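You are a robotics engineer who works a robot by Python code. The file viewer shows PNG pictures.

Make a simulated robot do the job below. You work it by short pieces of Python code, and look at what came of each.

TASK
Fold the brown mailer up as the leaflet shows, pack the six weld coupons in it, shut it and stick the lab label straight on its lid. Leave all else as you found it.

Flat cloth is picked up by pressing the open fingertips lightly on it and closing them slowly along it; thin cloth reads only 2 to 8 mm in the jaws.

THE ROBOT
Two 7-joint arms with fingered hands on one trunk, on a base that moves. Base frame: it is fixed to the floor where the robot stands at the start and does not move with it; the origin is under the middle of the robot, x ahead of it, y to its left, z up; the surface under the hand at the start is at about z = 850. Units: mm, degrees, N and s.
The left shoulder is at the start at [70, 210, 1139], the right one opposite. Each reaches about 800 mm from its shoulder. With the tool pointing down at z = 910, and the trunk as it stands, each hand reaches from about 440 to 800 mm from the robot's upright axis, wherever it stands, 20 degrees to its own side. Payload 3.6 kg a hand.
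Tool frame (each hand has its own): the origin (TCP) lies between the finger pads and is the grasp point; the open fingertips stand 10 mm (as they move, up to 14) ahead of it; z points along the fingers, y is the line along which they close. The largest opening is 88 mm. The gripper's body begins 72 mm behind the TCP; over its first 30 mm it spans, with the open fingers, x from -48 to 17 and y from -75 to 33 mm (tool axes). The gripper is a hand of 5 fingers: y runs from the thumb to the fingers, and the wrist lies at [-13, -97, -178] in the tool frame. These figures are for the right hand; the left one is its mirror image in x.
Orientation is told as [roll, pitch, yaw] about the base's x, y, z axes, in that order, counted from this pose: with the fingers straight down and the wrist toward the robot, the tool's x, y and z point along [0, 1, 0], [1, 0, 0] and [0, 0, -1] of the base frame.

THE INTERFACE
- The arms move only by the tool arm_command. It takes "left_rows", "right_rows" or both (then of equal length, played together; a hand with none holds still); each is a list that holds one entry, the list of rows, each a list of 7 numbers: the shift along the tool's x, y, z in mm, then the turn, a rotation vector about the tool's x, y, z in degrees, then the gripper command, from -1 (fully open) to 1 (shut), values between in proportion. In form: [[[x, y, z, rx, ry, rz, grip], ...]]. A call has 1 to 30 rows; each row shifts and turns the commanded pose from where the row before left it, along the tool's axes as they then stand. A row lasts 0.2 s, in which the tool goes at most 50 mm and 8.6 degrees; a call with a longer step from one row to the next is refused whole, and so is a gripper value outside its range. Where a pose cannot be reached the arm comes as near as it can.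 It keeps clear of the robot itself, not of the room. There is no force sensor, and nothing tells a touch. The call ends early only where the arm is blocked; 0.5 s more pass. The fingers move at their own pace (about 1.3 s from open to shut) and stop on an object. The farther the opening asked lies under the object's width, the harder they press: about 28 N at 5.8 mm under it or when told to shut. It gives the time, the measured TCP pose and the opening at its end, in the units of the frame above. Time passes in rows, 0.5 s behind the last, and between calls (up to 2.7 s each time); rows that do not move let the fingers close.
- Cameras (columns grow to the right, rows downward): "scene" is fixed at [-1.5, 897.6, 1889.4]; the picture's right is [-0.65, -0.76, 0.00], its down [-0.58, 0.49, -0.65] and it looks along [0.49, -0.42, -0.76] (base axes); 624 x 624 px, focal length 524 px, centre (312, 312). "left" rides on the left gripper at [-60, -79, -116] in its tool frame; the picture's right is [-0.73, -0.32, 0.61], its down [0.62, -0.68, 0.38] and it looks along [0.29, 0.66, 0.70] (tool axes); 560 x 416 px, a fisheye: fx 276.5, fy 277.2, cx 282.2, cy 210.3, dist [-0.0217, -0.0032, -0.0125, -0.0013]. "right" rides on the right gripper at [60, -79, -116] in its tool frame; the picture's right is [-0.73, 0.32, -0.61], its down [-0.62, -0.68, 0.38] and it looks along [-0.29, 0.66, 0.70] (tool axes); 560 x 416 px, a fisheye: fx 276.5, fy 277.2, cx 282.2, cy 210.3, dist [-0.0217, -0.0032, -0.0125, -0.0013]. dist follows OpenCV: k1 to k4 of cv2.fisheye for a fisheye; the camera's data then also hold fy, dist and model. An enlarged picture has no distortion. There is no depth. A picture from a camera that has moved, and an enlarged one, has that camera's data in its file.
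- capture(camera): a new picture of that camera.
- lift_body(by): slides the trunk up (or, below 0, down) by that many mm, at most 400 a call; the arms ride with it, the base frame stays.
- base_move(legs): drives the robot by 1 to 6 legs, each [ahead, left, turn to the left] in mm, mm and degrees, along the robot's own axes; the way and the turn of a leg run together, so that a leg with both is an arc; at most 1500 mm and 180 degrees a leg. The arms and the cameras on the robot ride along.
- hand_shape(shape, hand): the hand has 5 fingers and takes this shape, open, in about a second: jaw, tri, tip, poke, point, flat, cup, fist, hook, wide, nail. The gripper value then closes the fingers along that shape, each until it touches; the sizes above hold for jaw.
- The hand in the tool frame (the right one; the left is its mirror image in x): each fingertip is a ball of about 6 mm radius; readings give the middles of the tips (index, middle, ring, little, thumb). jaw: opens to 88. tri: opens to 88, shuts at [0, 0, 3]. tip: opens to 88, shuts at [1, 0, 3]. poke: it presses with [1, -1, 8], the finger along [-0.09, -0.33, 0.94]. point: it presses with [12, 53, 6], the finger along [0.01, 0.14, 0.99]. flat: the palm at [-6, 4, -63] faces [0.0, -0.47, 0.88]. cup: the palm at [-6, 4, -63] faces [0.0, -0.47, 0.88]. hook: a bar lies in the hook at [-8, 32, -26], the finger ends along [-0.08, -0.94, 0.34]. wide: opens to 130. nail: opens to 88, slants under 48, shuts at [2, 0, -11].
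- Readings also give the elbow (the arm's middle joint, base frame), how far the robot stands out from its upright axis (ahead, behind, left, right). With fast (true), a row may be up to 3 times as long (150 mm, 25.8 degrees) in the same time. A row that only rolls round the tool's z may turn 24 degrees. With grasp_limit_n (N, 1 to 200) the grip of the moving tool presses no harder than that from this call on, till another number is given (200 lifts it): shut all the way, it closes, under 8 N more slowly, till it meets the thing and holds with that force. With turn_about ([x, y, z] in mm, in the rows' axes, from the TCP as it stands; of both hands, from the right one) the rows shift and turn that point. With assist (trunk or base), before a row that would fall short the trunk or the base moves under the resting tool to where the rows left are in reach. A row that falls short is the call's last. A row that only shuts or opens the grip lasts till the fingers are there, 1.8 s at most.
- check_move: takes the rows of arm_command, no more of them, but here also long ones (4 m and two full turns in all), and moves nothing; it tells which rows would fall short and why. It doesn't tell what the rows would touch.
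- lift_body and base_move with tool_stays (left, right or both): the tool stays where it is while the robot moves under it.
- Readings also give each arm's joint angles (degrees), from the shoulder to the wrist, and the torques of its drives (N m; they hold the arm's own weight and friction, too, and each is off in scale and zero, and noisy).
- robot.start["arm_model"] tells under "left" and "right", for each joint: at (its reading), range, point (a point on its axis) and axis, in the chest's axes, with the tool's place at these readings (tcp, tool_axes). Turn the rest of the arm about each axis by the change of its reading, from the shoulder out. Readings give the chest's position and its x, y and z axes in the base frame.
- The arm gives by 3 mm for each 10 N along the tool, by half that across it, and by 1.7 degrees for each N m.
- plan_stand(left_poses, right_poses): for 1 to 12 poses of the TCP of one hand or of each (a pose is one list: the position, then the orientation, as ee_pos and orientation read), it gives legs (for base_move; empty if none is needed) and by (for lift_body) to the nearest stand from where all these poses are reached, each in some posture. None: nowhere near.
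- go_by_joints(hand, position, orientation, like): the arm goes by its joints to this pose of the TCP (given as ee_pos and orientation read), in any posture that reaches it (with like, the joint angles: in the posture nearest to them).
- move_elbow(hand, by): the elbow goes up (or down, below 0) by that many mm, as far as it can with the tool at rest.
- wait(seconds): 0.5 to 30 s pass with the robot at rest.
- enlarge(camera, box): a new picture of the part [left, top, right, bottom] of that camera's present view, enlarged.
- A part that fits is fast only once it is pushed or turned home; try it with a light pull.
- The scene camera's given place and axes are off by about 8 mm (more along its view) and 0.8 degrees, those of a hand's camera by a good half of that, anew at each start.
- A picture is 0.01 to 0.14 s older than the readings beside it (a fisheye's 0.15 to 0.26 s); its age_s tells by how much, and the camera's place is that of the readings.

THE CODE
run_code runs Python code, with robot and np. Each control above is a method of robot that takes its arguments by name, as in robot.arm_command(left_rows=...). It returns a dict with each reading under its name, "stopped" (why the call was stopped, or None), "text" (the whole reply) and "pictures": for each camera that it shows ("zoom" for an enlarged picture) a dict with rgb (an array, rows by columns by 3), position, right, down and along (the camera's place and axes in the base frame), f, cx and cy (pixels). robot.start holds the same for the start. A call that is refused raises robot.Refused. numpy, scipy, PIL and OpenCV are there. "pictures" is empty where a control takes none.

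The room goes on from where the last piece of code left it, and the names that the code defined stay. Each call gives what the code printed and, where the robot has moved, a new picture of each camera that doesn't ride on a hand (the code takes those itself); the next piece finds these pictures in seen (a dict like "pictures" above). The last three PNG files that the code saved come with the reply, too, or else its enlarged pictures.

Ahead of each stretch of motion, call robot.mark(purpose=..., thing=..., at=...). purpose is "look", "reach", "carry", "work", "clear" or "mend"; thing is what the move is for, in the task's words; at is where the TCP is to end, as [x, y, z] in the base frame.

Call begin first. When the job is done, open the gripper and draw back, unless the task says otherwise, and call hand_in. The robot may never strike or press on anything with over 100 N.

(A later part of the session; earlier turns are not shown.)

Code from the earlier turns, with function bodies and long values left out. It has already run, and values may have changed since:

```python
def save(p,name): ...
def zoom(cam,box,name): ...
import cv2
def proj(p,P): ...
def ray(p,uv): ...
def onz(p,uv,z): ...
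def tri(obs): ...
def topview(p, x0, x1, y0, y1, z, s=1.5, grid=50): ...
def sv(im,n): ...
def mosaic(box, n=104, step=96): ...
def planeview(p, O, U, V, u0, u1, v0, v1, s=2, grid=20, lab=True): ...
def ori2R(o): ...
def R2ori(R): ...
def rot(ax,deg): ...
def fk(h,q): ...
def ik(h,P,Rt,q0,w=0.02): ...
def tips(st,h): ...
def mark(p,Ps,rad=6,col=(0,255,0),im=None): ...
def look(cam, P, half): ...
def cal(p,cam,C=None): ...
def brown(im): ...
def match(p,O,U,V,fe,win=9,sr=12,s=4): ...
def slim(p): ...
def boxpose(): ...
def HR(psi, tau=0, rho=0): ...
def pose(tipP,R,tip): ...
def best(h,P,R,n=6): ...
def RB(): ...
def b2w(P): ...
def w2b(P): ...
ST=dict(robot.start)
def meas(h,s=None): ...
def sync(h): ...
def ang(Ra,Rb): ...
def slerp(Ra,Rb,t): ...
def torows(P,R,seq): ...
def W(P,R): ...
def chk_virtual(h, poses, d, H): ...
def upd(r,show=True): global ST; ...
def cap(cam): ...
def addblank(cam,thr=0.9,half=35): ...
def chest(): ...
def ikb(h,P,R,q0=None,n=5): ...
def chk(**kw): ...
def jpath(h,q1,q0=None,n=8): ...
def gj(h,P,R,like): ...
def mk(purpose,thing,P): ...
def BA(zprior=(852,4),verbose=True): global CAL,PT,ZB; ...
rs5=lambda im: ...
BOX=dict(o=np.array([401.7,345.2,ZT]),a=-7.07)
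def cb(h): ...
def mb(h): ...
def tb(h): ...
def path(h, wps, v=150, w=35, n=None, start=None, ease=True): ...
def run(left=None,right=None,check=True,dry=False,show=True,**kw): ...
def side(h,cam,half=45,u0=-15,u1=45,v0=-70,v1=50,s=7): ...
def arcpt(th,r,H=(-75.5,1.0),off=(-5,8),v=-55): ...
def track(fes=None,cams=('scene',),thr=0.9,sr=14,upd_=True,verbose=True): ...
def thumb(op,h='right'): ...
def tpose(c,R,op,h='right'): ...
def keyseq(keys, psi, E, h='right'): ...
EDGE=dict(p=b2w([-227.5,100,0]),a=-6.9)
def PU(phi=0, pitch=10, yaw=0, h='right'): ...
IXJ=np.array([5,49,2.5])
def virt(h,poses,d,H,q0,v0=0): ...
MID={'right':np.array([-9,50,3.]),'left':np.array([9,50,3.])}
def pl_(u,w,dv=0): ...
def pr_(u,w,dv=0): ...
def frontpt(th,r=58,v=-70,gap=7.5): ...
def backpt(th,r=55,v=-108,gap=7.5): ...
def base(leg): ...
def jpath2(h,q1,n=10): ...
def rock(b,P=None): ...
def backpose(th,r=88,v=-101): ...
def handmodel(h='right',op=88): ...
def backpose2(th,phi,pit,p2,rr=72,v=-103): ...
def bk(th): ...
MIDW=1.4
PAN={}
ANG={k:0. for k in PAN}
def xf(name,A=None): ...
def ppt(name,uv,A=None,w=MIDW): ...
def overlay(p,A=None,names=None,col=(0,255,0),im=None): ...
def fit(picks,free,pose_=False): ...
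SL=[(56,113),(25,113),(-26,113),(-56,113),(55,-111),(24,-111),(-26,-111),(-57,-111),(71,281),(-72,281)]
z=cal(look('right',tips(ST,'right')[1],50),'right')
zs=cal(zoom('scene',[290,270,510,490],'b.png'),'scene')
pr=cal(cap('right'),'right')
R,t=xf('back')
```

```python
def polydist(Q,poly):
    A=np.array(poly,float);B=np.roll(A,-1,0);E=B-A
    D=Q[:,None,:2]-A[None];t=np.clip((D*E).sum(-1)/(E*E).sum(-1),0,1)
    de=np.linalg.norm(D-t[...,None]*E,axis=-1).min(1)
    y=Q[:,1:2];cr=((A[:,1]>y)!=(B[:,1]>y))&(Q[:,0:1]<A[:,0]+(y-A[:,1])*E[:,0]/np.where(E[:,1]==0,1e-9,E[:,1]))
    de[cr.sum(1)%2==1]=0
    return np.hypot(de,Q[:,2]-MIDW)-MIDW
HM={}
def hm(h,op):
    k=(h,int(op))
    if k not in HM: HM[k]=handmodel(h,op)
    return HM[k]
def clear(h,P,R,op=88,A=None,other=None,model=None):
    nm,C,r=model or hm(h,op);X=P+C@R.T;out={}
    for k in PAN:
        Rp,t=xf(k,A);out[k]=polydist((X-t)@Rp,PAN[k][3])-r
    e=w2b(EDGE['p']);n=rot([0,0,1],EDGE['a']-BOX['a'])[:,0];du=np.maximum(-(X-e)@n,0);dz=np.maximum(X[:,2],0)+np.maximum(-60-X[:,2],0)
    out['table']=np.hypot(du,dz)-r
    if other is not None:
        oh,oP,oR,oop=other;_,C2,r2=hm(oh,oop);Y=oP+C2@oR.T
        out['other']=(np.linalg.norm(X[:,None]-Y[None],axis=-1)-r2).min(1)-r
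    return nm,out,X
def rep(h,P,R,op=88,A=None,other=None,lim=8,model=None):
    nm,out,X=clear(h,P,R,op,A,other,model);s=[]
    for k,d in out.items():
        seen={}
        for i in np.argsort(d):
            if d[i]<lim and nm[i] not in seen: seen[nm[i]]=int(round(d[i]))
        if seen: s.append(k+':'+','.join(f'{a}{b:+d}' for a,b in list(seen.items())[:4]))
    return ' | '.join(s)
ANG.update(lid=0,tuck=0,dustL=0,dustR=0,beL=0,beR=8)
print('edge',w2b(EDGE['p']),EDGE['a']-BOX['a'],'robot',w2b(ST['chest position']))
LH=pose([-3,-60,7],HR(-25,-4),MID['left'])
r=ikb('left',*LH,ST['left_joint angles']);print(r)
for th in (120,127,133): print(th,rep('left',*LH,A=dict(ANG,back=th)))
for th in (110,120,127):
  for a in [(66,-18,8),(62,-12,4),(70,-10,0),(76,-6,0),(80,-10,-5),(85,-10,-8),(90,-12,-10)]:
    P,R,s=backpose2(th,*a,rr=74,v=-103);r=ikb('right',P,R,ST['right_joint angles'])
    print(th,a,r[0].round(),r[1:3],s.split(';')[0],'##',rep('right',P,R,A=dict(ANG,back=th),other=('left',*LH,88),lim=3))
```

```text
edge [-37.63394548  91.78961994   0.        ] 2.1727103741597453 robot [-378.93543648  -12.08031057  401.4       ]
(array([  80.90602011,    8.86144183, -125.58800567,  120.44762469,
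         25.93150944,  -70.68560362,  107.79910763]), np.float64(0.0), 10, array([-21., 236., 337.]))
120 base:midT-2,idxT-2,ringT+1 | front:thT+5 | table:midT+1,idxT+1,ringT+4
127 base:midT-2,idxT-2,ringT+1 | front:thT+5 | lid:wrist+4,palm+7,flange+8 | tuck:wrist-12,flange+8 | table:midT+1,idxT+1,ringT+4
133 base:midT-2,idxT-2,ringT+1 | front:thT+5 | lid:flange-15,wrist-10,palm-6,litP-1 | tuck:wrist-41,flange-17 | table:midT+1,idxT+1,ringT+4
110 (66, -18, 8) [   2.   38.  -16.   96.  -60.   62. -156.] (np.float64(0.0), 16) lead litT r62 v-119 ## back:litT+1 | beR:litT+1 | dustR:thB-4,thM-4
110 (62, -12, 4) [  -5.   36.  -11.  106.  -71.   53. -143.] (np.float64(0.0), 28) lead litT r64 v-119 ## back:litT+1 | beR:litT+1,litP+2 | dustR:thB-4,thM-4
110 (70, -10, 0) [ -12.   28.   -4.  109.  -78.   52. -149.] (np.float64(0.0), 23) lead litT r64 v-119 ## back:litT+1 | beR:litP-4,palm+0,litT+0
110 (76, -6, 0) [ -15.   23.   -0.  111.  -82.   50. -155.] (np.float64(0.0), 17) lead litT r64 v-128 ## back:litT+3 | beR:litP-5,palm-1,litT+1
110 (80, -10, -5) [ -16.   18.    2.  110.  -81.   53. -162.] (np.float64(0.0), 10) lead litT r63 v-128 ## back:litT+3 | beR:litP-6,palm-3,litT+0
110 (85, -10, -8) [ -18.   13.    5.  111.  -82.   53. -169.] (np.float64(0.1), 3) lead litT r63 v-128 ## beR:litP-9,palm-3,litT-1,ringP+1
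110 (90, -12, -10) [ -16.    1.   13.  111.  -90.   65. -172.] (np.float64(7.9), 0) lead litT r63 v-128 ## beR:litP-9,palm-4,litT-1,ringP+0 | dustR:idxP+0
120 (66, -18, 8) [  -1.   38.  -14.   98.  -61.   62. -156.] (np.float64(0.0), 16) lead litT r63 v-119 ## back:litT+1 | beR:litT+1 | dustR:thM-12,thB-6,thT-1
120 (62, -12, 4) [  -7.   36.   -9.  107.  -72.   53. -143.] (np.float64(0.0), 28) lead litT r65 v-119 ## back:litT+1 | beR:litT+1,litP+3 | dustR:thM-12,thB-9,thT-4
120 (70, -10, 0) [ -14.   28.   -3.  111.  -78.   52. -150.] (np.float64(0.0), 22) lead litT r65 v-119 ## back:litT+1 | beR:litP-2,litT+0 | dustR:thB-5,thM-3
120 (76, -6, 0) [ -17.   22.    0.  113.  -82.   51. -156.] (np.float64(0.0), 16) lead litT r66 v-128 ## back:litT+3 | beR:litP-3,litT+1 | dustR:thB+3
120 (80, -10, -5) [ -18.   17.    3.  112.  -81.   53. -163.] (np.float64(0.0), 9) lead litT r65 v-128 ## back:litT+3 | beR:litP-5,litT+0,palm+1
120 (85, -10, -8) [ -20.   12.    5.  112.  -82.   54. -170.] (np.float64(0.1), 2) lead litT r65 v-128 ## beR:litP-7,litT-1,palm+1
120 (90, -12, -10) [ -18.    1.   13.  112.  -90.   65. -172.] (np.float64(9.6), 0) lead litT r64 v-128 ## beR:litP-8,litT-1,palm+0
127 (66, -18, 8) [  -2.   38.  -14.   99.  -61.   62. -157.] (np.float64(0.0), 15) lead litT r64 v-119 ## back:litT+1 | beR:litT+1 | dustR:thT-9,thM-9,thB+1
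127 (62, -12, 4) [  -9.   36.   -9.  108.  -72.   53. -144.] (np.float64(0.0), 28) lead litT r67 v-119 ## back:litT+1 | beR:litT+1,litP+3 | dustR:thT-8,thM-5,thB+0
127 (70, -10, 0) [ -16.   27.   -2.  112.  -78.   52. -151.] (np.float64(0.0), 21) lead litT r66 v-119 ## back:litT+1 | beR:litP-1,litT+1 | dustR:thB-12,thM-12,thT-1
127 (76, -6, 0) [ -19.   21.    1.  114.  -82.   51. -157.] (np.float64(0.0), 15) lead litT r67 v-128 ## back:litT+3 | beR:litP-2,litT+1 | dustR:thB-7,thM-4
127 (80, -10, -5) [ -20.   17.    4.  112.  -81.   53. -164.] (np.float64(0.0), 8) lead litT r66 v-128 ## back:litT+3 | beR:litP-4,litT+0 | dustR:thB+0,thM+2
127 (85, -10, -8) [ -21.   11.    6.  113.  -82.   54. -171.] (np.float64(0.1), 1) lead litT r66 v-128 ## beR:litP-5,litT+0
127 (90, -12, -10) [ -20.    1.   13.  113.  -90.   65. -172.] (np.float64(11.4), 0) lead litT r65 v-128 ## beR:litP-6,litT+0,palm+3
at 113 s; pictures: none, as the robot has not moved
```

```python
def bk(th):
    A=np.array([(45,40,-16,3),(60,50,-18,4),(75,58,-18,4),(90,64,-16,2),(105,70,-14,0),(118,76,-13,-2),(128,79,-13,-3),(145,80,-13,-3)],float)
    return backpose2(th,*[np.interp(th,A[:,0],A[:,i]) for i in (1,2,3)],rr=73,v=-99)[:2]
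RLh=HR(-27,-4);LH=pose([-6,-48,2.5],RLh,MID['left'])
Pl,Rl=cb('left')
mk('work','base of the brown mailer',LH[0])
sl=path('left',[(Pl+[0,0,14],Rl),(LH[0]+[0,0,17],RLh)],v=90);sl+=path('left',[LH],v=35,start=sl[-1][:2])
run(left=sl);print(tb('left').round(1),ST['left_joint torques'])
mk('work','back wall of the brown mailer',bk(128)[0])
run(right=path('right',[bk(t) for t in (55,65,75,85,95,105,113,121,128)],v=50,w=22))
print(tb('right').round(1),ST['left_joint torques'],ST['right_joint torques'])
zs=cal(zoom('scene',[310,310,530,530],'b.png'),'scene');pl=cal(cap('left'),'left');pr=cal(cap('right'),'right')
ANG['back']=127
sv(np.hstack([overlay(pl),overlay(pr)]),'a.png');sv(overlay(zs),'c.png')
```

```text
left box [-53.2 -35.3  13.3] ori [  0.    2.7 -36.2] open 86.3 q [  59.   22. -106.  123.   16.  -78.   83.] dev [ 1.1 -1.8  4.3] 1.3
right box [ 120.7 -115.2   99.3] ori [108.1  47.4  17.9] open 86.7 q [  30.   47.  -50.   81.  -44.   50. -138.] dev [-0.7  2.3  1.3] 0.1
[[-11.  -62.1   8.9]
 [ -5.1 -48.4   8.5]
 [  1.6 -37.6  10.5]
 [  6.7 -25.6  26.5]
 [-97.7 -12.5  14.6]] [4.9, 0.92, 0.14, 0.55, 1.2, -0.08, 0.07]
left box [-53.8 -35.5  20. ] ori [ -0.3   1.2 -36.3] open 86.8 q [  59.   22. -106.  124.   15.  -79.   83.] dev [ 0.6 -2.  11. ] 2.8
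right box [   5.7 -108.8  106.2] ori [90.6  8.8  1.5] open 85.1 q [ -14.   37.  -11.  110.  -61.   41. -174.] dev [ 3.  -0.9  3.9] 2.8
[[  53.9  -97.9  103.2]
 [  52.6  -96.5   89.7]
 [  52.4  -98.6   76.7]
 [  51.  -117.1   65.6]
 [ -43.  -116.9  114.3]] [3.24, 2.85, -2.72, -3.65, 2.07, -0.39, 0.03] [-4.94, 5.06, -4.9, 0.76, -1.02, 2.87, 0.71]
at 119 s; pictures: scene, b.png, a.png, c.png
```

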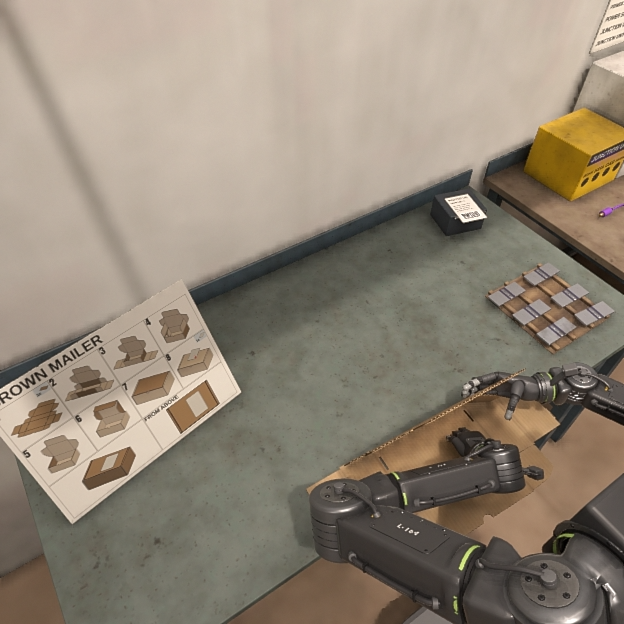

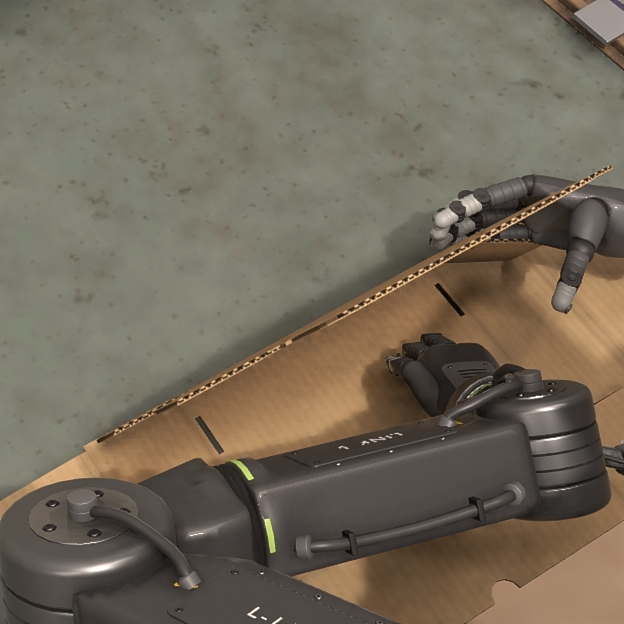

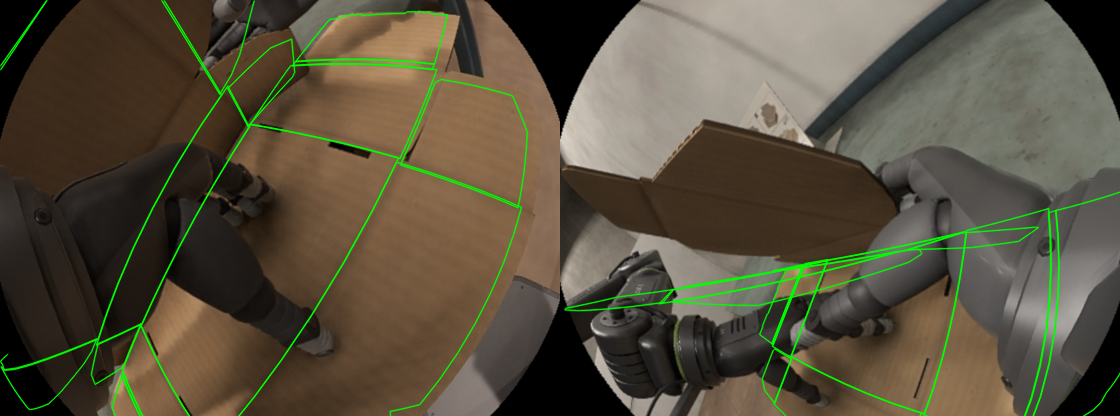

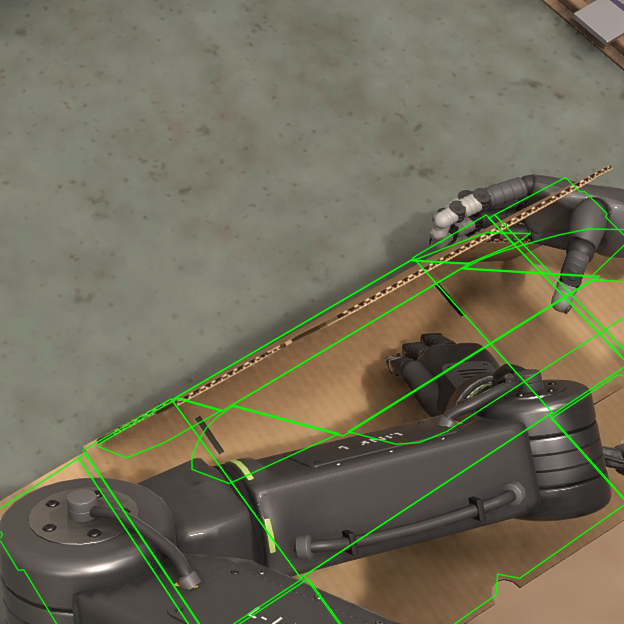

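```python
z1=cal(robot.enlarge(camera='left',box=[180,0,400,200])['pictures']['zoom'],'left')
z2=cal(robot.enlarge(camera='scene',box=[440,350,544,454])['pictures']['zoom'],'scene')
sv(np.hstack([cv2.resize(z1['rgb'],(624,624)),z2['rgb']]),'a.png');print(z1['rgb'].shape)
for nm,a,b in [('slot rear',(438,285),(258,127)),('slot front end',(463,315),(281,129)),('ear top',(530,238),(291,31)),('ear bottom',(497,261),(305,72))]:
    X,e=tri([(zs,a),(pl,b)]);print(nm,w2b(X).round(1),e)
for nm,a,b in [('flap corner',(610,167),(145,120))]:
    X,e=tri([(zs,a),(pr,b)]);print(nm,w2b(X).round(1),e)
```

```text
(560, 560, 3)
slot rear [  44.8 -111.4   13.6] [0.1, 0.1]
slot front end [  15.4 -112.1   13.1] [1.3, 1.3]
ear top [  26.2 -182.6   51.1] [3.8, 3.8]
ear bottom [  38.6 -174.8    7.6] [4.1, 4.1]
flap corner [  -4.3 -169.9  194.9] [1.1, 1.1]
at 119 s; pictures: a.png
```

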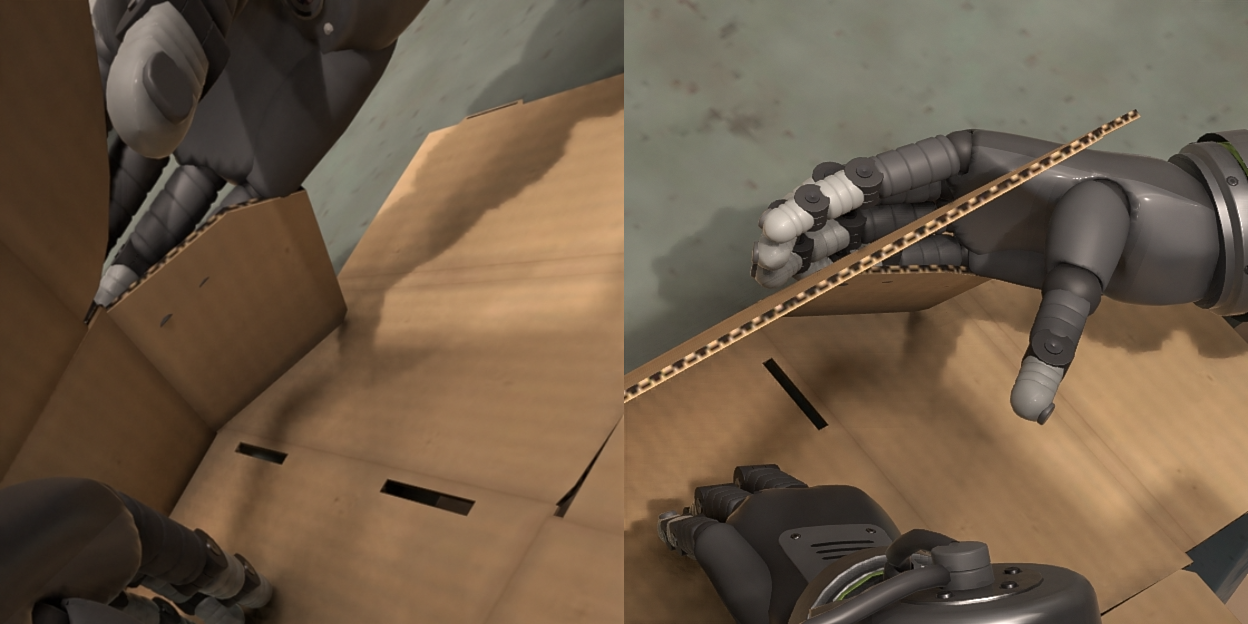

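```python
mk('clear','back wall of the brown mailer',bk(58)[0])
run(right=path('right',[bk(t) for t in (115,100,85,70,58)],v=90,w=32))
print(tb('right').round(1),ST['left_joint torques'],ST['right_joint torques'])
track(fes=SL+[(-155,12),(-155,117),(-138,189)],verbose=False)
zs=cal(zoom('scene',[290,270,530,510],'b.png'),'scene');pl=cal(cap('left'),'left');pr=cal(cap('right'),'right')
sv(np.hstack([pl['rgb'],pr['rgb']]),'a.png')
```

```text
left box [-53.3 -34.7  11.8] ori [ -0.1   2.6 -36.2] open 83.6 q [  59.   22. -106.  123.   16.  -78.   83.] dev [ 1.  -1.2  2.8] 1.4
right box [ 101.9 -116.8  107.5] ori [104.9  39.   17.6] open 85.1 q [  16.   38.  -26.   85.  -61.   59. -138.] dev [-0.9 -1.2 -0.5] 0.2
[[ 138.5  -97.5   80.4]
 [ 130.   -96.4   69.8]
 [ 121.7  -99.5   58.1]
 [ 114.4 -116.6   47.7]
 [  67.1 -133.3  139.5]] [6.19, 0.07, 0.96, 1.09, 1.28, -0.16, 0.02] [7.5, 5.5, 4.65, 4.46, 0.72, 0.03, 0.05]
shift [-3.8  0.9] turn -2.0 n 4 5 res [ 0.4 18.1  0.3  0.5  0.1]
{'o': array([209.99372984, 372.86631366, 850.        ]), 'a': np.float64(-11.073531429518086)}
at 121 s; pictures: scene, b.png, a.png
```

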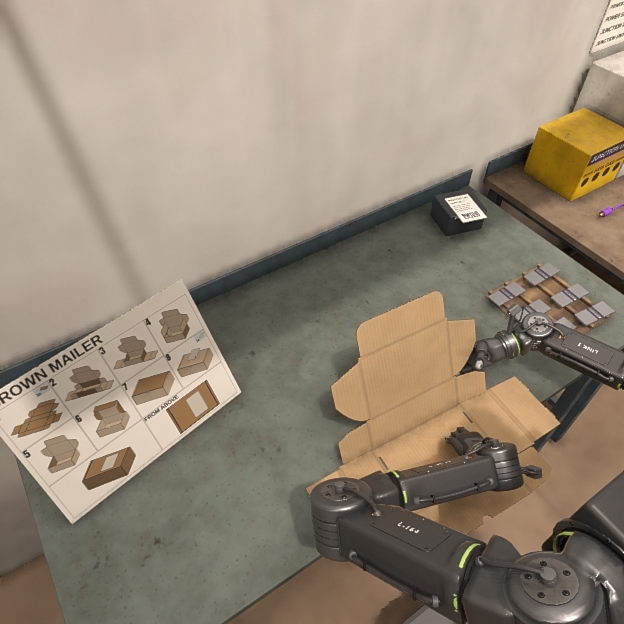

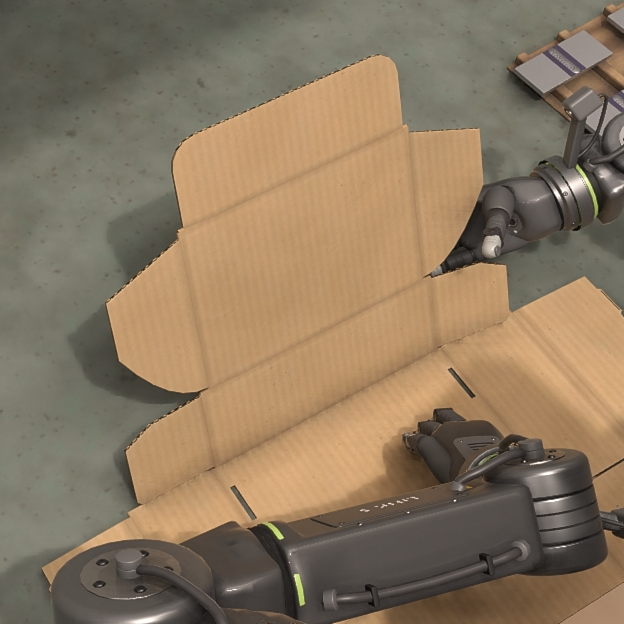

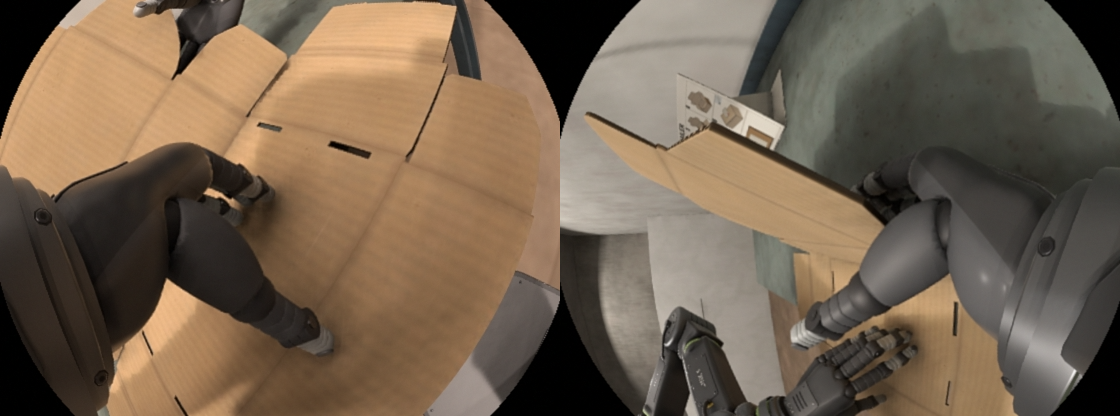

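```python
ANG['back']=65
fit([(zs,'back',(155,115.5),(198,394)),(zs,'lid',(304.5,107.5),(177,231)),(zs,'lid',(304.5,-107.5),(408,124)),(zs,'dustL',(274,176),(105,303)),(zs,'dustR',(274,-176),(479,128)),(zs,'beL',(137,187.5),(124,449)),(zs,'beR',(137,-187.5),(506,266)),(zs,'tuck',(377,-81),(383,55)),(pr,'dustR',(274,-176),(152,125)),(pr,'lid',(304.5,-107.5),(100,147))],['back','lid','dustL','dustR','beL','beR','tuck'])
R,t=xf('back');print('tip gaps',((tb('right')-t)@R)[:,2].round(1),'edge',w2b(EDGE['p']),EDGE['a']-BOX['a'])
sv(overlay(zs),'a.png')
```

```text
{'back': 64.7, 'lid': 0.5, 'dustL': -0.4, 'dustR': 1.5, 'beL': -1.9, 'beR': 11.1, 'tuck': 7.9} dpose [] res [ 0.9 -0.8  0.1  1.  -1.6  1.3  0.  -0.  -1.7 -0.3 -0.2  0.2  0.2 -0.2
 -3.1  4.8 -0.3  1.3 -0.7  0.4]
tip gaps [-26.9 -23.7 -21.3 -19.7  61.7] edge [-36.99078901  89.64940616   0.        ] 4.173531429518086
at 121 s; pictures: a.png
```

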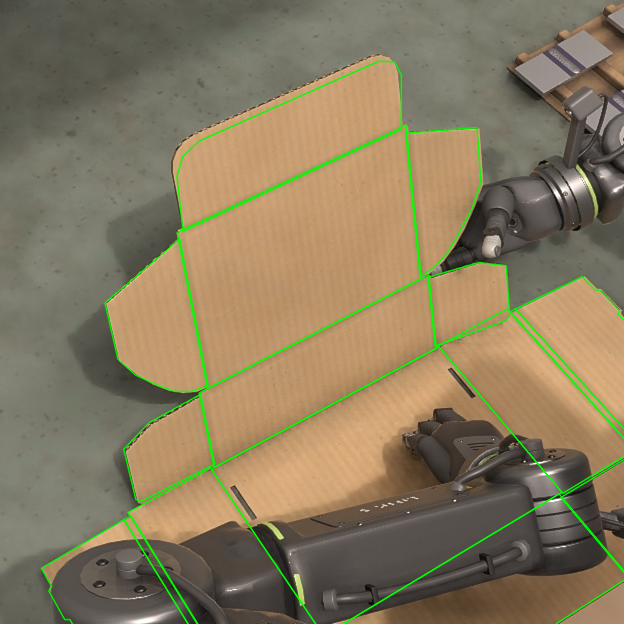

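```python
ANG.update(back=64.7,lid=0,tuck=0,dustL=0,dustR=0,beL=0,beR=11)
def touch(h,R,panel,fp,A,ref,op=88,parts=('idxT','midT','ringT','litT'),side=-1,model=None):
    # put tool point ref over flat point fp of the panel, and shift along the normal so the named parts just touch (side -1: outer face)
    Rp,t=xf(panel,A);n=Rp[:,2]*side;Q=ppt(panel,fp,A)[0];P=Q-R@ref
    nm,C,r=model or hm(h,op);m=np.array([k in parts for k in nm]);X=P+C[m]@R.T
    d=(X-Q)@n-r[m]-MIDW
    L=((X-t)@Rp);L[:,2]=MIDW;ins=polydist(L,PAN[panel][3])+MIDW<3
    return P-n*d[ins].min(),R
def stand_ik(h,poses,q0,back=0,up=0):
    c,A=chest();c=c-A[:,0]*back+[0,0,up];q=np.array(q0,float);out=[]
    for P,R in poses:
        Pw,Rw=W(P,R);q,e,m=ik(h,A.T@(Pw-c),A.T@Rw,q);out.append((q.round(),round(e,1),round(m)))
    return out
LH=(np.array([15,45,7.5]),HR(-80))
FW=[]
for th,yaw,pit,r_ in [(0,50,0,62),(20,50,0,62),(45,48,0,62),(70,45,3,62),(90,40,5,62),(110,35,10,62),(130,30,15,62),(148,25,20,60)]:
    A=dict(ANG,front=th);P,R=touch('right',PU(0,pit,yaw),'front',(-77-r_,-75),A,IXJ)
    FW.append((P,R));print(th,(P+R@IXJ).round(),rep('right',P,R,A=A,other=('left',*LH,88),lim=5),'## L',rep('left',*LH,A=A,lim=8))
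for back,up in [(120,0),(120,60),(80,100),(150,30)]:
    print(back,up);
    for o in stand_ik('right',FW[::2]+FW[-1:],[10,50,-50,120,-130,50,-20],back,up): print('  ',o)
    print('  L',stand_ik('left',[LH],[60,33,-85,86,84,-42,-31],back,up))
```

```text
0 [-139.  -75.  -15.] front:idxT+0,idxP+1 ## L base:midT-5,thT-4,idxT-4,ringT-2 | table:midT-2,thT-2,idxT-1,ringT+1
20 [-139.  -75.   13.] front:idxT+0,idxP+4 ## L base:midT-5,thT-4,idxT-4,ringT-2 | table:midT-2,thT-2,idxT-1,ringT+1
45 [-126.  -75.   40.] front:idxT+0 ## L base:midT-5,thT-4,idxT-4,ringT-2 | table:midT-2,thT-2,idxT-1,ringT+1
70 [-105.  -75.   57.] front:idxT+0 ## L base:midT-5,thT-4,idxT-4,ringT-2 | table:midT-2,thT-2,idxT-1,ringT+1
90 [-85. -75.  63.] front:idxT+0 ## L base:midT-5,thT-4,idxT-4,ringT-2 | table:midT-2,thT-2,idxT-1,ringT+1
110 [-63. -75.  62.] front:idxT+0 ## L base:midT-5,thT-4,idxT-4,ringT-2 | table:midT-2,thT-2,idxT-1,ringT+1
130 [-43. -75.  54.] front:idxT+0 ## L base:midT-5,thT-4,idxT-4,ringT-2 | table:midT-2,thT-2,idxT-1,ringT+1
148 [-30. -75.  40.] front:idxT+0 ## L base:midT-5,thT-4,idxT-4,ringT-2 | front:thM+8 | table:midT-2,thT-2,idxT-1,ringT+1
120 0
   (array([ -37.,   -2.,  -11.,  130., -157.,   49.,  -40.]), np.float64(0.1), 7)
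   (array([ -31.,    5.,  -13.,  139., -160.,   59.,  -27.]), np.float64(0.1), 4)
   (array([   2.,   42.,  -36.,  136., -152.,   59.,   10.]), np.float64(0.1), 8)
   (array([  51.,   53.,  -79.,  124., -132.,   49.,   19.]), np.float64(0.0), 20)
   (array([  61.,   50.,  -88.,  117., -122.,   48.,   11.]), np.float64(0.0), 27)
  L [(array([ 59.,  29., -82.,  77.,  93., -49., -49.]), np.float64(0.0), 32)]
120 60
   (array([ -35.,   -2.,   -9.,  118., -150.,   39.,  -48.]), np.float64(0.0), 14)
   (array([ -33.,    1.,  -11.,  128., -155.,   49.,  -39.]), np.float64(0.1), 9)
   (array([ -12.,   27.,  -24.,  127., -152.,   56.,  -12.]), np.float64(0.0), 12)
   (array([  30.,   47.,  -63.,  116., -136.,   50.,    6.]), np.float64(0.0), 28)
   (array([  49.,   47.,  -83.,  110., -127.,   45.,    6.]), np.float64(0.0), 34)
  L [(array([ 52.,  24., -78.,  66.,  92., -48., -58.]), np.float64(0.0), 33)]
80 100
   (array([ -40.,   -0.,  -10.,  111., -141.,   30.,  -58.]), np.float64(0.0), 23)
   (array([ -41.,   -0.,   -9.,  123., -148.,   40.,  -50.]), np.float64(0.0), 16)
   (array([ -26.,   14.,  -15.,  125., -151.,   53.,  -32.]), np.float64(0.0), 13)
   (array([  11.,   43.,  -50.,  117., -144.,   51.,   -2.]), np.float64(0.0), 20)
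   (array([  33.,   46.,  -73.,  111., -137.,   46.,    3.]), np.float64(0.0), 27)
  L [(array([ 44.,  25., -75.,  70.,  85., -45., -57.]), np.float64(0.0), 36)]
150 30
   (array([ -30.,   -0.,  -10.,  121., -155.,   46.,  -40.]), np.float64(0.1), 9)
   (array([ -26.,    6.,  -13.,  130., -158.,   55.,  -28.]), np.float64(0.1), 6)
   (array([   3.,   37.,  -35.,  127., -150.,   56.,    3.]), np.float64(0.0), 14)
   (array([  48.,   49.,  -77.,  114., -129.,   46.,   11.]), np.float64(0.0), 30)
   (array([  59.,   46.,  -87.,  107., -119.,   45.,    4.]), np.float64(0.0), 36)
  L [(array([ 57.,  22., -79.,  61.,  97., -51., -60.]), np.float64(0.0), 30)]
at 121 s; pictures: none, as the robot has not moved
```

```python
Pl,Rl=cb('left');Pr,Rr=cb('right')
mk('clear','back wall of the brown mailer',Pr+[5,-120,10])
sr=path('right',[(Pr+[6,-50,0],Rr),(Pr+[0,-125,5],PU(20,-5,10))],v=110)
sl=path('left',[(Pl+[0,0,18],Rl),(np.array([-15,20,32.]),HR(-58)),(np.array([15,45,30.]),HR(-80))],v=110)
for (P,R,g) in sr[::2]: print(rep('right',P,R))
for (P,R,g) in sl[::3]: print('L',rep('left',P,R))
if run(left=sl,right=sr):
    mk('reach','front wall of the brown mailer',[-190,-115,28])
    r=upd(robot.base_move(legs=[[-110,0,0]],tool_stays='left'),False)
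    r=upd(robot.lift_body(by=70) if False else robot.lift_body(by=70,tool_stays='left'),False);sync('left');sync('right');upd(ST);print(w2b(ST['chest position']))
```

```text
L base:midT+4,idxT+5,ringT+7 | table:midT+7,idxT+7
L 
L 
L 
left box [16.1 43.7 29.5] ori [ -0.3  -0.2 -91. ] open 88.2 q [ 101.   24. -144.  111.   61.   -3.   21.] dev [ 1.1 -1.3 -0.5] 0.4
right box [ 110.7 -237.9  113.2] ori [113.4  68.6   3.3] open 85.1 q [   4.   61.  -21.   96.  -56.   49. -104.] dev [ 0.1 -0.2  0.2] 0.3
left box [14.1 43.5 27.7] ori [ -0.3  -0.1 -91.1] open 88.2 q [  88.   23. -142.  100.   56.   -2.   19.] dev [0. 0. 0.] 0.0
right box [ 106.4 -238.5  181.3] ori [113.4  68.7   3.2] open 85.1 q [   4.   61.  -21.   96.  -56.   49. -104.] dev [0. 0. 0.] 0.0
[-379.69743744  -26.89502322  471.        ]
at 126 s; pictures: scene
```

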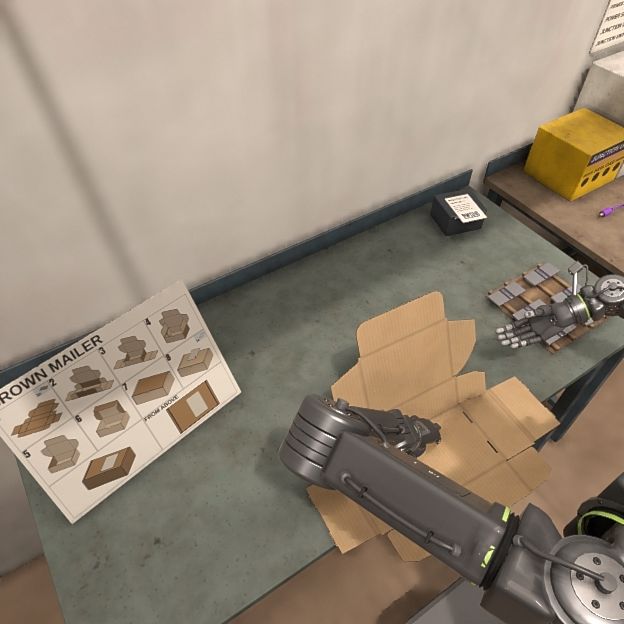

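```python
print(w2b(ST['left_elbow']))
r=upd(robot.move_elbow(hand='left',by=-90));print(w2b(ST['left_elbow']),r['text'][:200])
r=upd(robot.base_move(legs=[[-110,0,0]],tool_stays='left'),False);print(r['text'][:300]);sync('left');sync('right');upd(ST);print(w2b(ST['chest position']))
```

```text
[-48.34780198 312.66901946 438.6       ]
left box [14.8 44.2 28.1] ori [ -0.3  -0.1 -91.1] open 88.2 q [  63.   37. -105.   99.   77.  -28.  -24.] dev [0.7 0.7 0.4] 0.0
right box [ 105.8 -238.1  182.3] ori [113.4  68.7   3.2] open 85.1 q [   4.   61.  -21.   96.  -56.   49. -104.] dev [-0.6  0.4  1. ] 0.0
[-114.81482876  369.05256627  346.6       ] t: 127.9
left_ee_pos: [233.0, 413.4, 878.1]
left_orientation: [-0.3, -0.1, -91.1]
left_opening: 88.2
left_shape: jaw
left_fingertips: [[-5.0, 49.6, 1.6], [8.2, 49.5, 3.5], [23.0, 49.9, 0.4], [36.0, 48
t: 130.8
left_ee_pos: [234.0, 411.9, 877.9]
left_orientation: [-0.3, -0.2, -91.1]
left_opening: 88.2
left_shape: jaw
left_fingertips: [[-5.0, 49.6, 1.6], [8.2, 49.5, 3.5], [23.0, 49.9, 0.4], [36.0, 48.2, -15.5], [0.0, -50.0, 1.1]]
left_joint angles: [61.1, 26.6, -93.7, 71.2, 102.4, -39.3, -55.1]
lef
left box [16.1 42.9 27.9] ori [ -0.3  -0.2 -91.1] open 88.2 q [ 61.  27. -94.  71. 102. -39. -55.] dev [0. 0. 0.] 0.0
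right box [  -2.2 -246.1  181.9] ori [113.4  68.7   3.2] open 85.1 q [   4.   61.  -21.   96.  -56.   49. -104.] dev [0. 0. 0.] 0.0
[-487.57759936  -35.37326977  472.9       ]
at 131 s; pictures: scene
```

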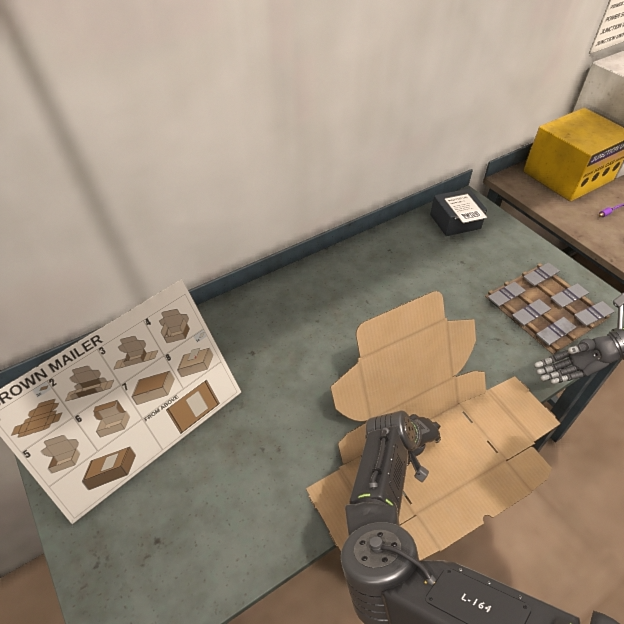

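```python
LH=(np.array([20,40,6.5]),HR(-82))
def fw(th):
    T=np.array([(0,40,0,62),(45,40,0,62),(70,40,3,62),(90,38,5,62),(110,35,10,62),(130,30,15,62),(160,25,20,60)],float)
    yaw,pit,r_=[np.interp(th,T[:,0],T[:,i]) for i in (1,2,3)]
    return touch('right',PU(0,pit,yaw),'front',(-77-r_,-65),dict(ANG,front=th),IXJ)
R_=PU(0,0,40)
sr=path('right',[pose([-150,-150,50],R_,IXJ),pose([-182,-115,15],R_,IXJ),pose([-176,-100,-20],R_,IXJ),(fw(0)[0]-[0,0,4],R_)],v=150)
sl=path('left',[(LH[0]+[0,0,12],LH[1])],v=60);sl+=path('left',[LH],v=30,start=sl[-1][:2])
for P,R,g in sr[3:]: print(rep('right',P,R,lim=4),end=' ; ')
mk('reach','front wall of the brown mailer',sr[-1][0])
if run(left=sl,right=sr):
    print(tb('left').round(1),tb('right').round(1))
    mk('work','front wall of the brown mailer',fw(148)[0])
    run(right=path('right',[fw(t) for t in (8,20,35,50,65,80,95,110,125,137,148)],v=60))
    print(tb('right').round(1),ST['left_joint torques'],ST['right_joint torques'])
    ANG['front']=148
    zs=cal(zoom('scene',[350,330,570,550],'b.png'),'scene');pl=cal(cap('left'),'left');pr=cal(cap('right'),'right')
    sv(np.hstack([overlay(pl),overlay(pr)]),'a.png');sv(overlay(zs),'c.png')
```

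```text
;  ;  ;  ;  ;  ;  ;  ;  ; front:idxT+1,idxP+1 ; left box [20.6 40.9 11.9] ori [  0.3  -1.  -93.1] open 88.2 q [ 58.  24. -91.  64. 105. -41. -64.] dev [0.6 0.9 5.4] 1.0
right box [-144.9  -64.    31.5] ori [126.2  89.8 -14.9] open 85.1 q [ -26.   23.  -25.  114. -150.   30.  -29.] dev [-0.5 -0.3  1.3] 0.2
[[22.6 -9.  11.1]
 [35.7 -7.1  9.3]
 [50.3 -5.4 12.5]
 [62.9 -1.6 28.4]
 [13.7 90.4  9.9]] [[-139.9  -65.4  -17.7]
 [-149.4  -55.7  -18.8]
 [-162.2  -48.6  -19.5]
 [-182.7  -52.3  -15. ]
 [-144.1  -63.5   81.5]]
left box [21.  40.4 11.1] ori [  0.4  -0.9 -92.7] open 79.7 q [ 58.  24. -91.  65. 105. -40. -63.] dev [1.  0.4 4.6] 1.1
right box [-31.3 -51.7  91.3] ori [  -0.8   72.  -128.7] open 84.5 q [   9.   26.  -32.  111. -140.   70.  -21.] dev [-3.2 -0.4  3.8] 0.3
[[-31.3 -59.3  54.4]
 [-45.  -58.6  42.4]
 [-59.2 -54.6  42.8]
 [-77.3 -61.8  52.3]
 [-23.4 -37.4 138.5]] [7.41, 1.12, 0.71, 0.7, -0.35, -1.04, -0.02] [7.0, 2.57, 2.9, 3.79, -0.66, -0.48, 0.12]
at 140 s; pictures: scene, b.png, a.png, c.png
```

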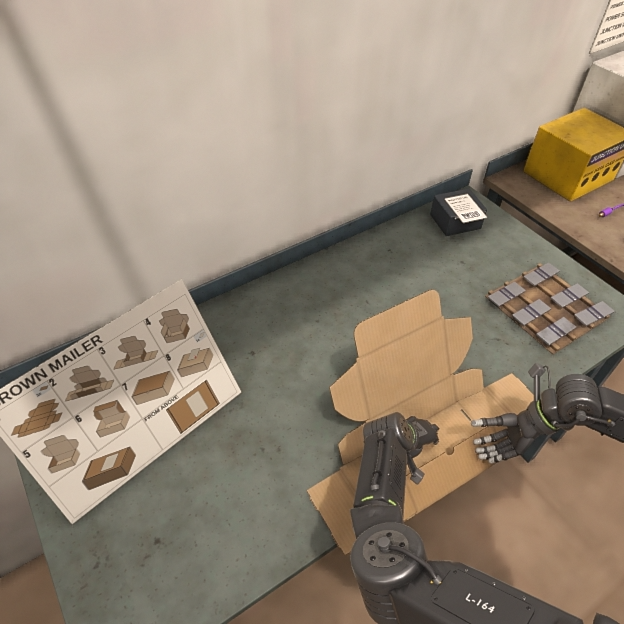

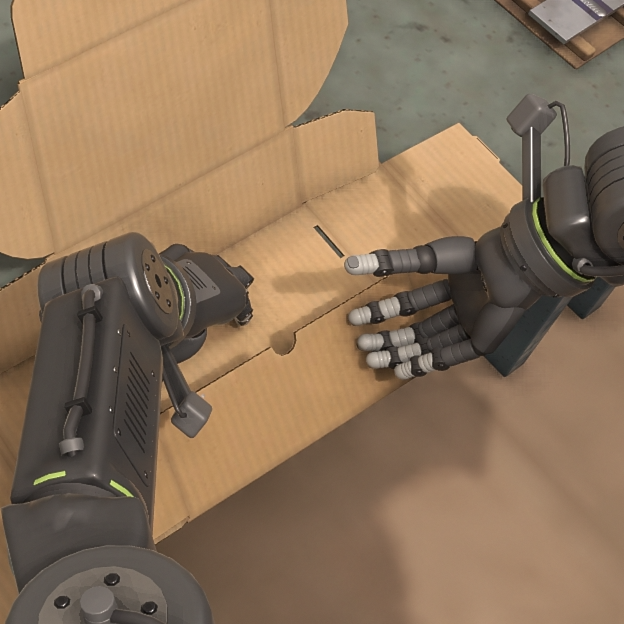

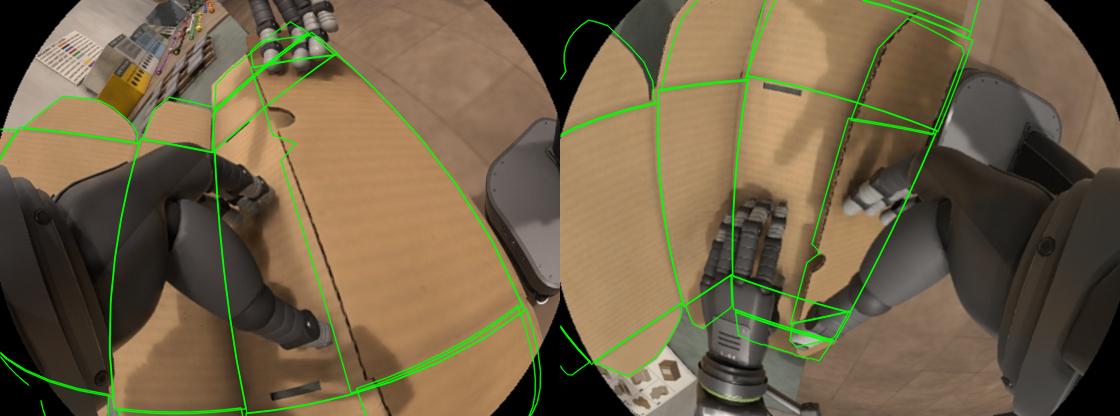

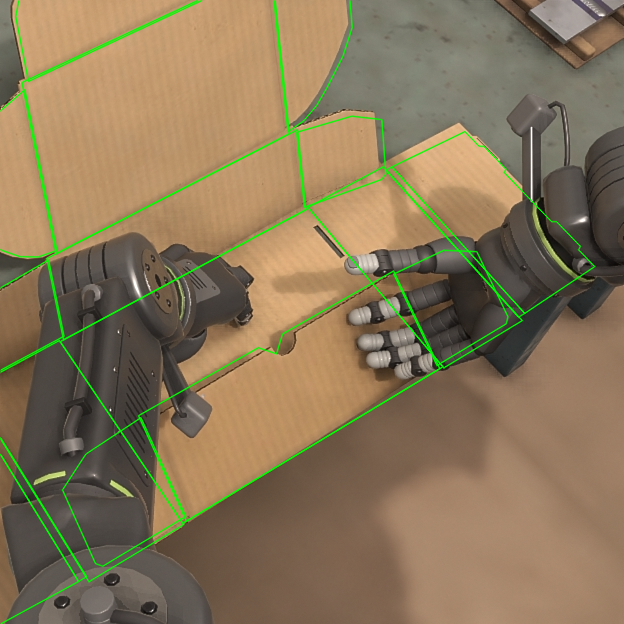

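```python
z1=cal(robot.enlarge(camera='right',box=[160,30,400,300])['pictures']['zoom'],'right');sv(z1['rgb'],'a.png');print(z1['rgb'].shape)
fit([(zs,'front',(-155,11),(273,347)),(zs,'front',(-155,-11),(294,332)),(zs,'base',(56,-112),(316,227)),(zs,'base',(25,-112),(342,255)),(zs,'inR',(71.5,-279.5),(460,123)),(zs,'front',(-77,115.5),(187,521)),(pr,'base',(56,-112),(204,86)),(pr,'base',(25,-112),(241,92)),(pr,'front',(-155,-115.5),(288,118)),(pl,'base',(25,112),(320,385)),(pl,'base',(56,112),(272,395))],['front'],pose_=True)
```

```text
(560, 560, 3)
{'front': 138.0} dpose [ 2.01 -3.09  1.36] res [-2.3 -1.  -0.1 -0.6  0.4 -0.7  0.8  1.1 -1.7  0.1  3.7 -2.1  0.8 -0.1
  0.7  1.1  2.8  0.7 -1.1  0.8 -0.6  1.6]
at 142 s; pictures: a.png
```

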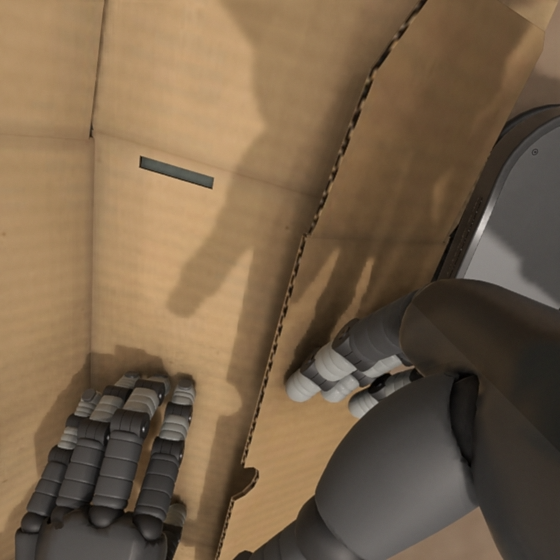

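```python
P,R=cb('right');n=np.array([np.sin(np.radians(140)),0,np.cos(np.radians(140))])
s=path('right',[(P+n*6.5+[1,0,0],R)],n=3)
s+=path('right',[fw(t) for t in (135,120,105,90,75,66)],v=90,start=s[-1][:2])
mk('work','front wall of the brown mailer',s[-1][0])
run(right=s)
track(fes=SL+[(75,-196)],verbose=False)
ANG['front']=86
zs=cal(zoom('scene',[350,330,570,550],'b.png'),'scene');pl=cal(cap('left'),'left');pr=cal(cap('right'),'right')
sv(np.hstack([overlay(pl),overlay(pr)]),'a.png');sv(overlay(zs),'c.png')
```

```text
left box [19.5 42.5 11.2] ori [  0.4  -1.  -92.8] open 83.3 q [ 58.  24. -91.  65. 105. -41. -63.] dev [1.1 0.3 4.7] 1.1
right box [-116.1  -62.3  106.5] ori [   0.7   87.4 -139.2] open 85.7 q [ -18.   30.  -26.  127. -154.   47.  -12.] dev [-2.8 -0.3  2.5] 0.2
shift [0.4 1. ] turn 0.04 n 3 3 res [0.3 0.3 0.2]
{'o': array([212.60649034, 370.7381933 , 850.        ]), 'a': np.float64(-9.669887494822472)}
at 145 s; pictures: scene, b.png, a.png, c.png
```

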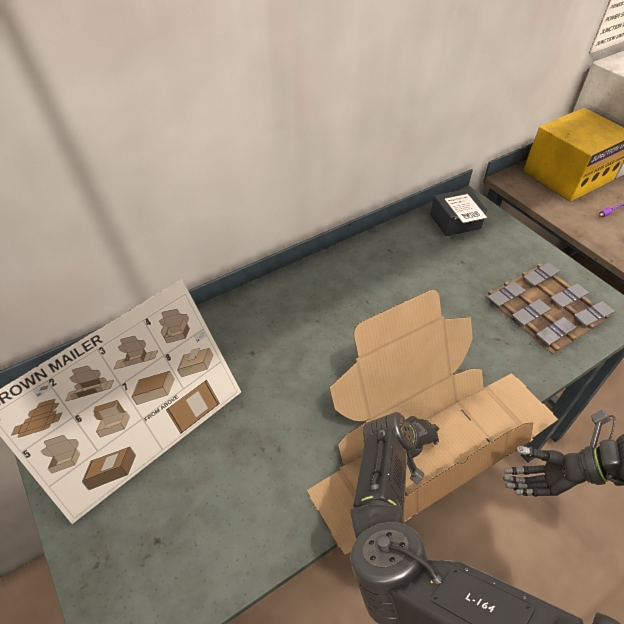

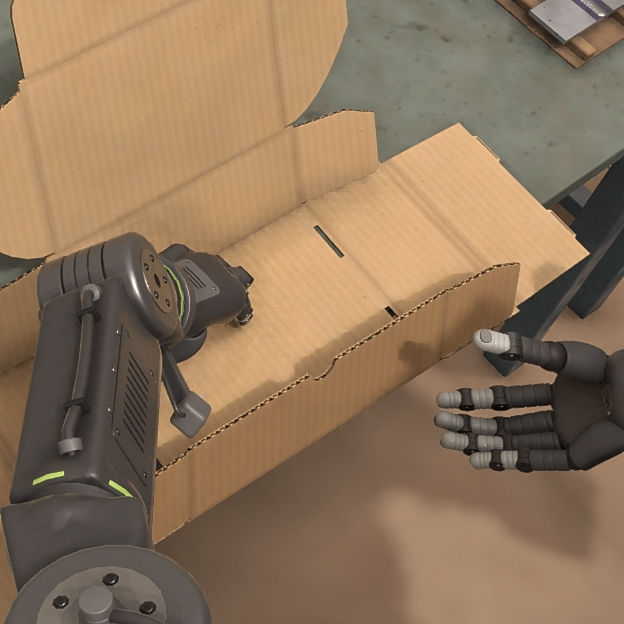

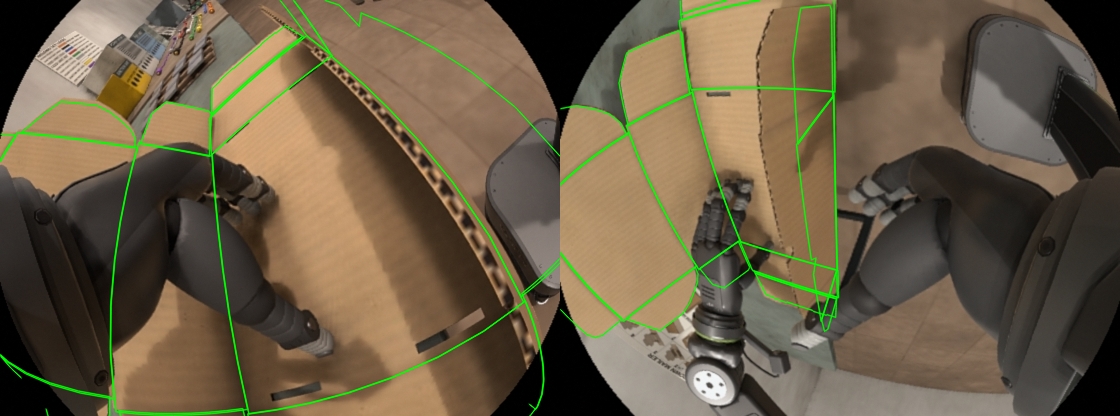

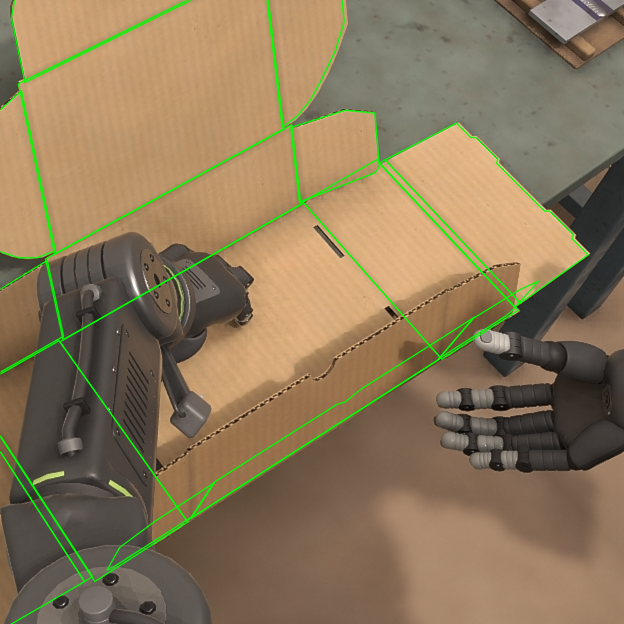

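```python
fit([(zs,'front',(-155,11),(311,377)),(zs,'front',(-155,-11),(334,361)),(zs,'feR',(-137,-187.5),(519,264)),(pr,'feR',(-137,-187.5),(213,9)),(zs,'front',(-155,-115.5),(436,296))],['front','feR'])
sv(np.hstack([overlay(pl),overlay(pr)]),'a.png');print(tb('right').round(1))
```

```text
{'front': 105.7, 'feR': -2.5} dpose [] res [-0.9 -2.1  0.2 -1.6  0.8 -0.3 -0.6  1.1  8.  -5.1]
[[-112.9  -66.5   57.6]
 [-122.6  -56.7   56.1]
 [-135.4  -49.6   55.6]
 [-156.   -53.8   60.9]
 [-114.1  -61.1  156.4]]
at 145 s; pictures: a.png
```

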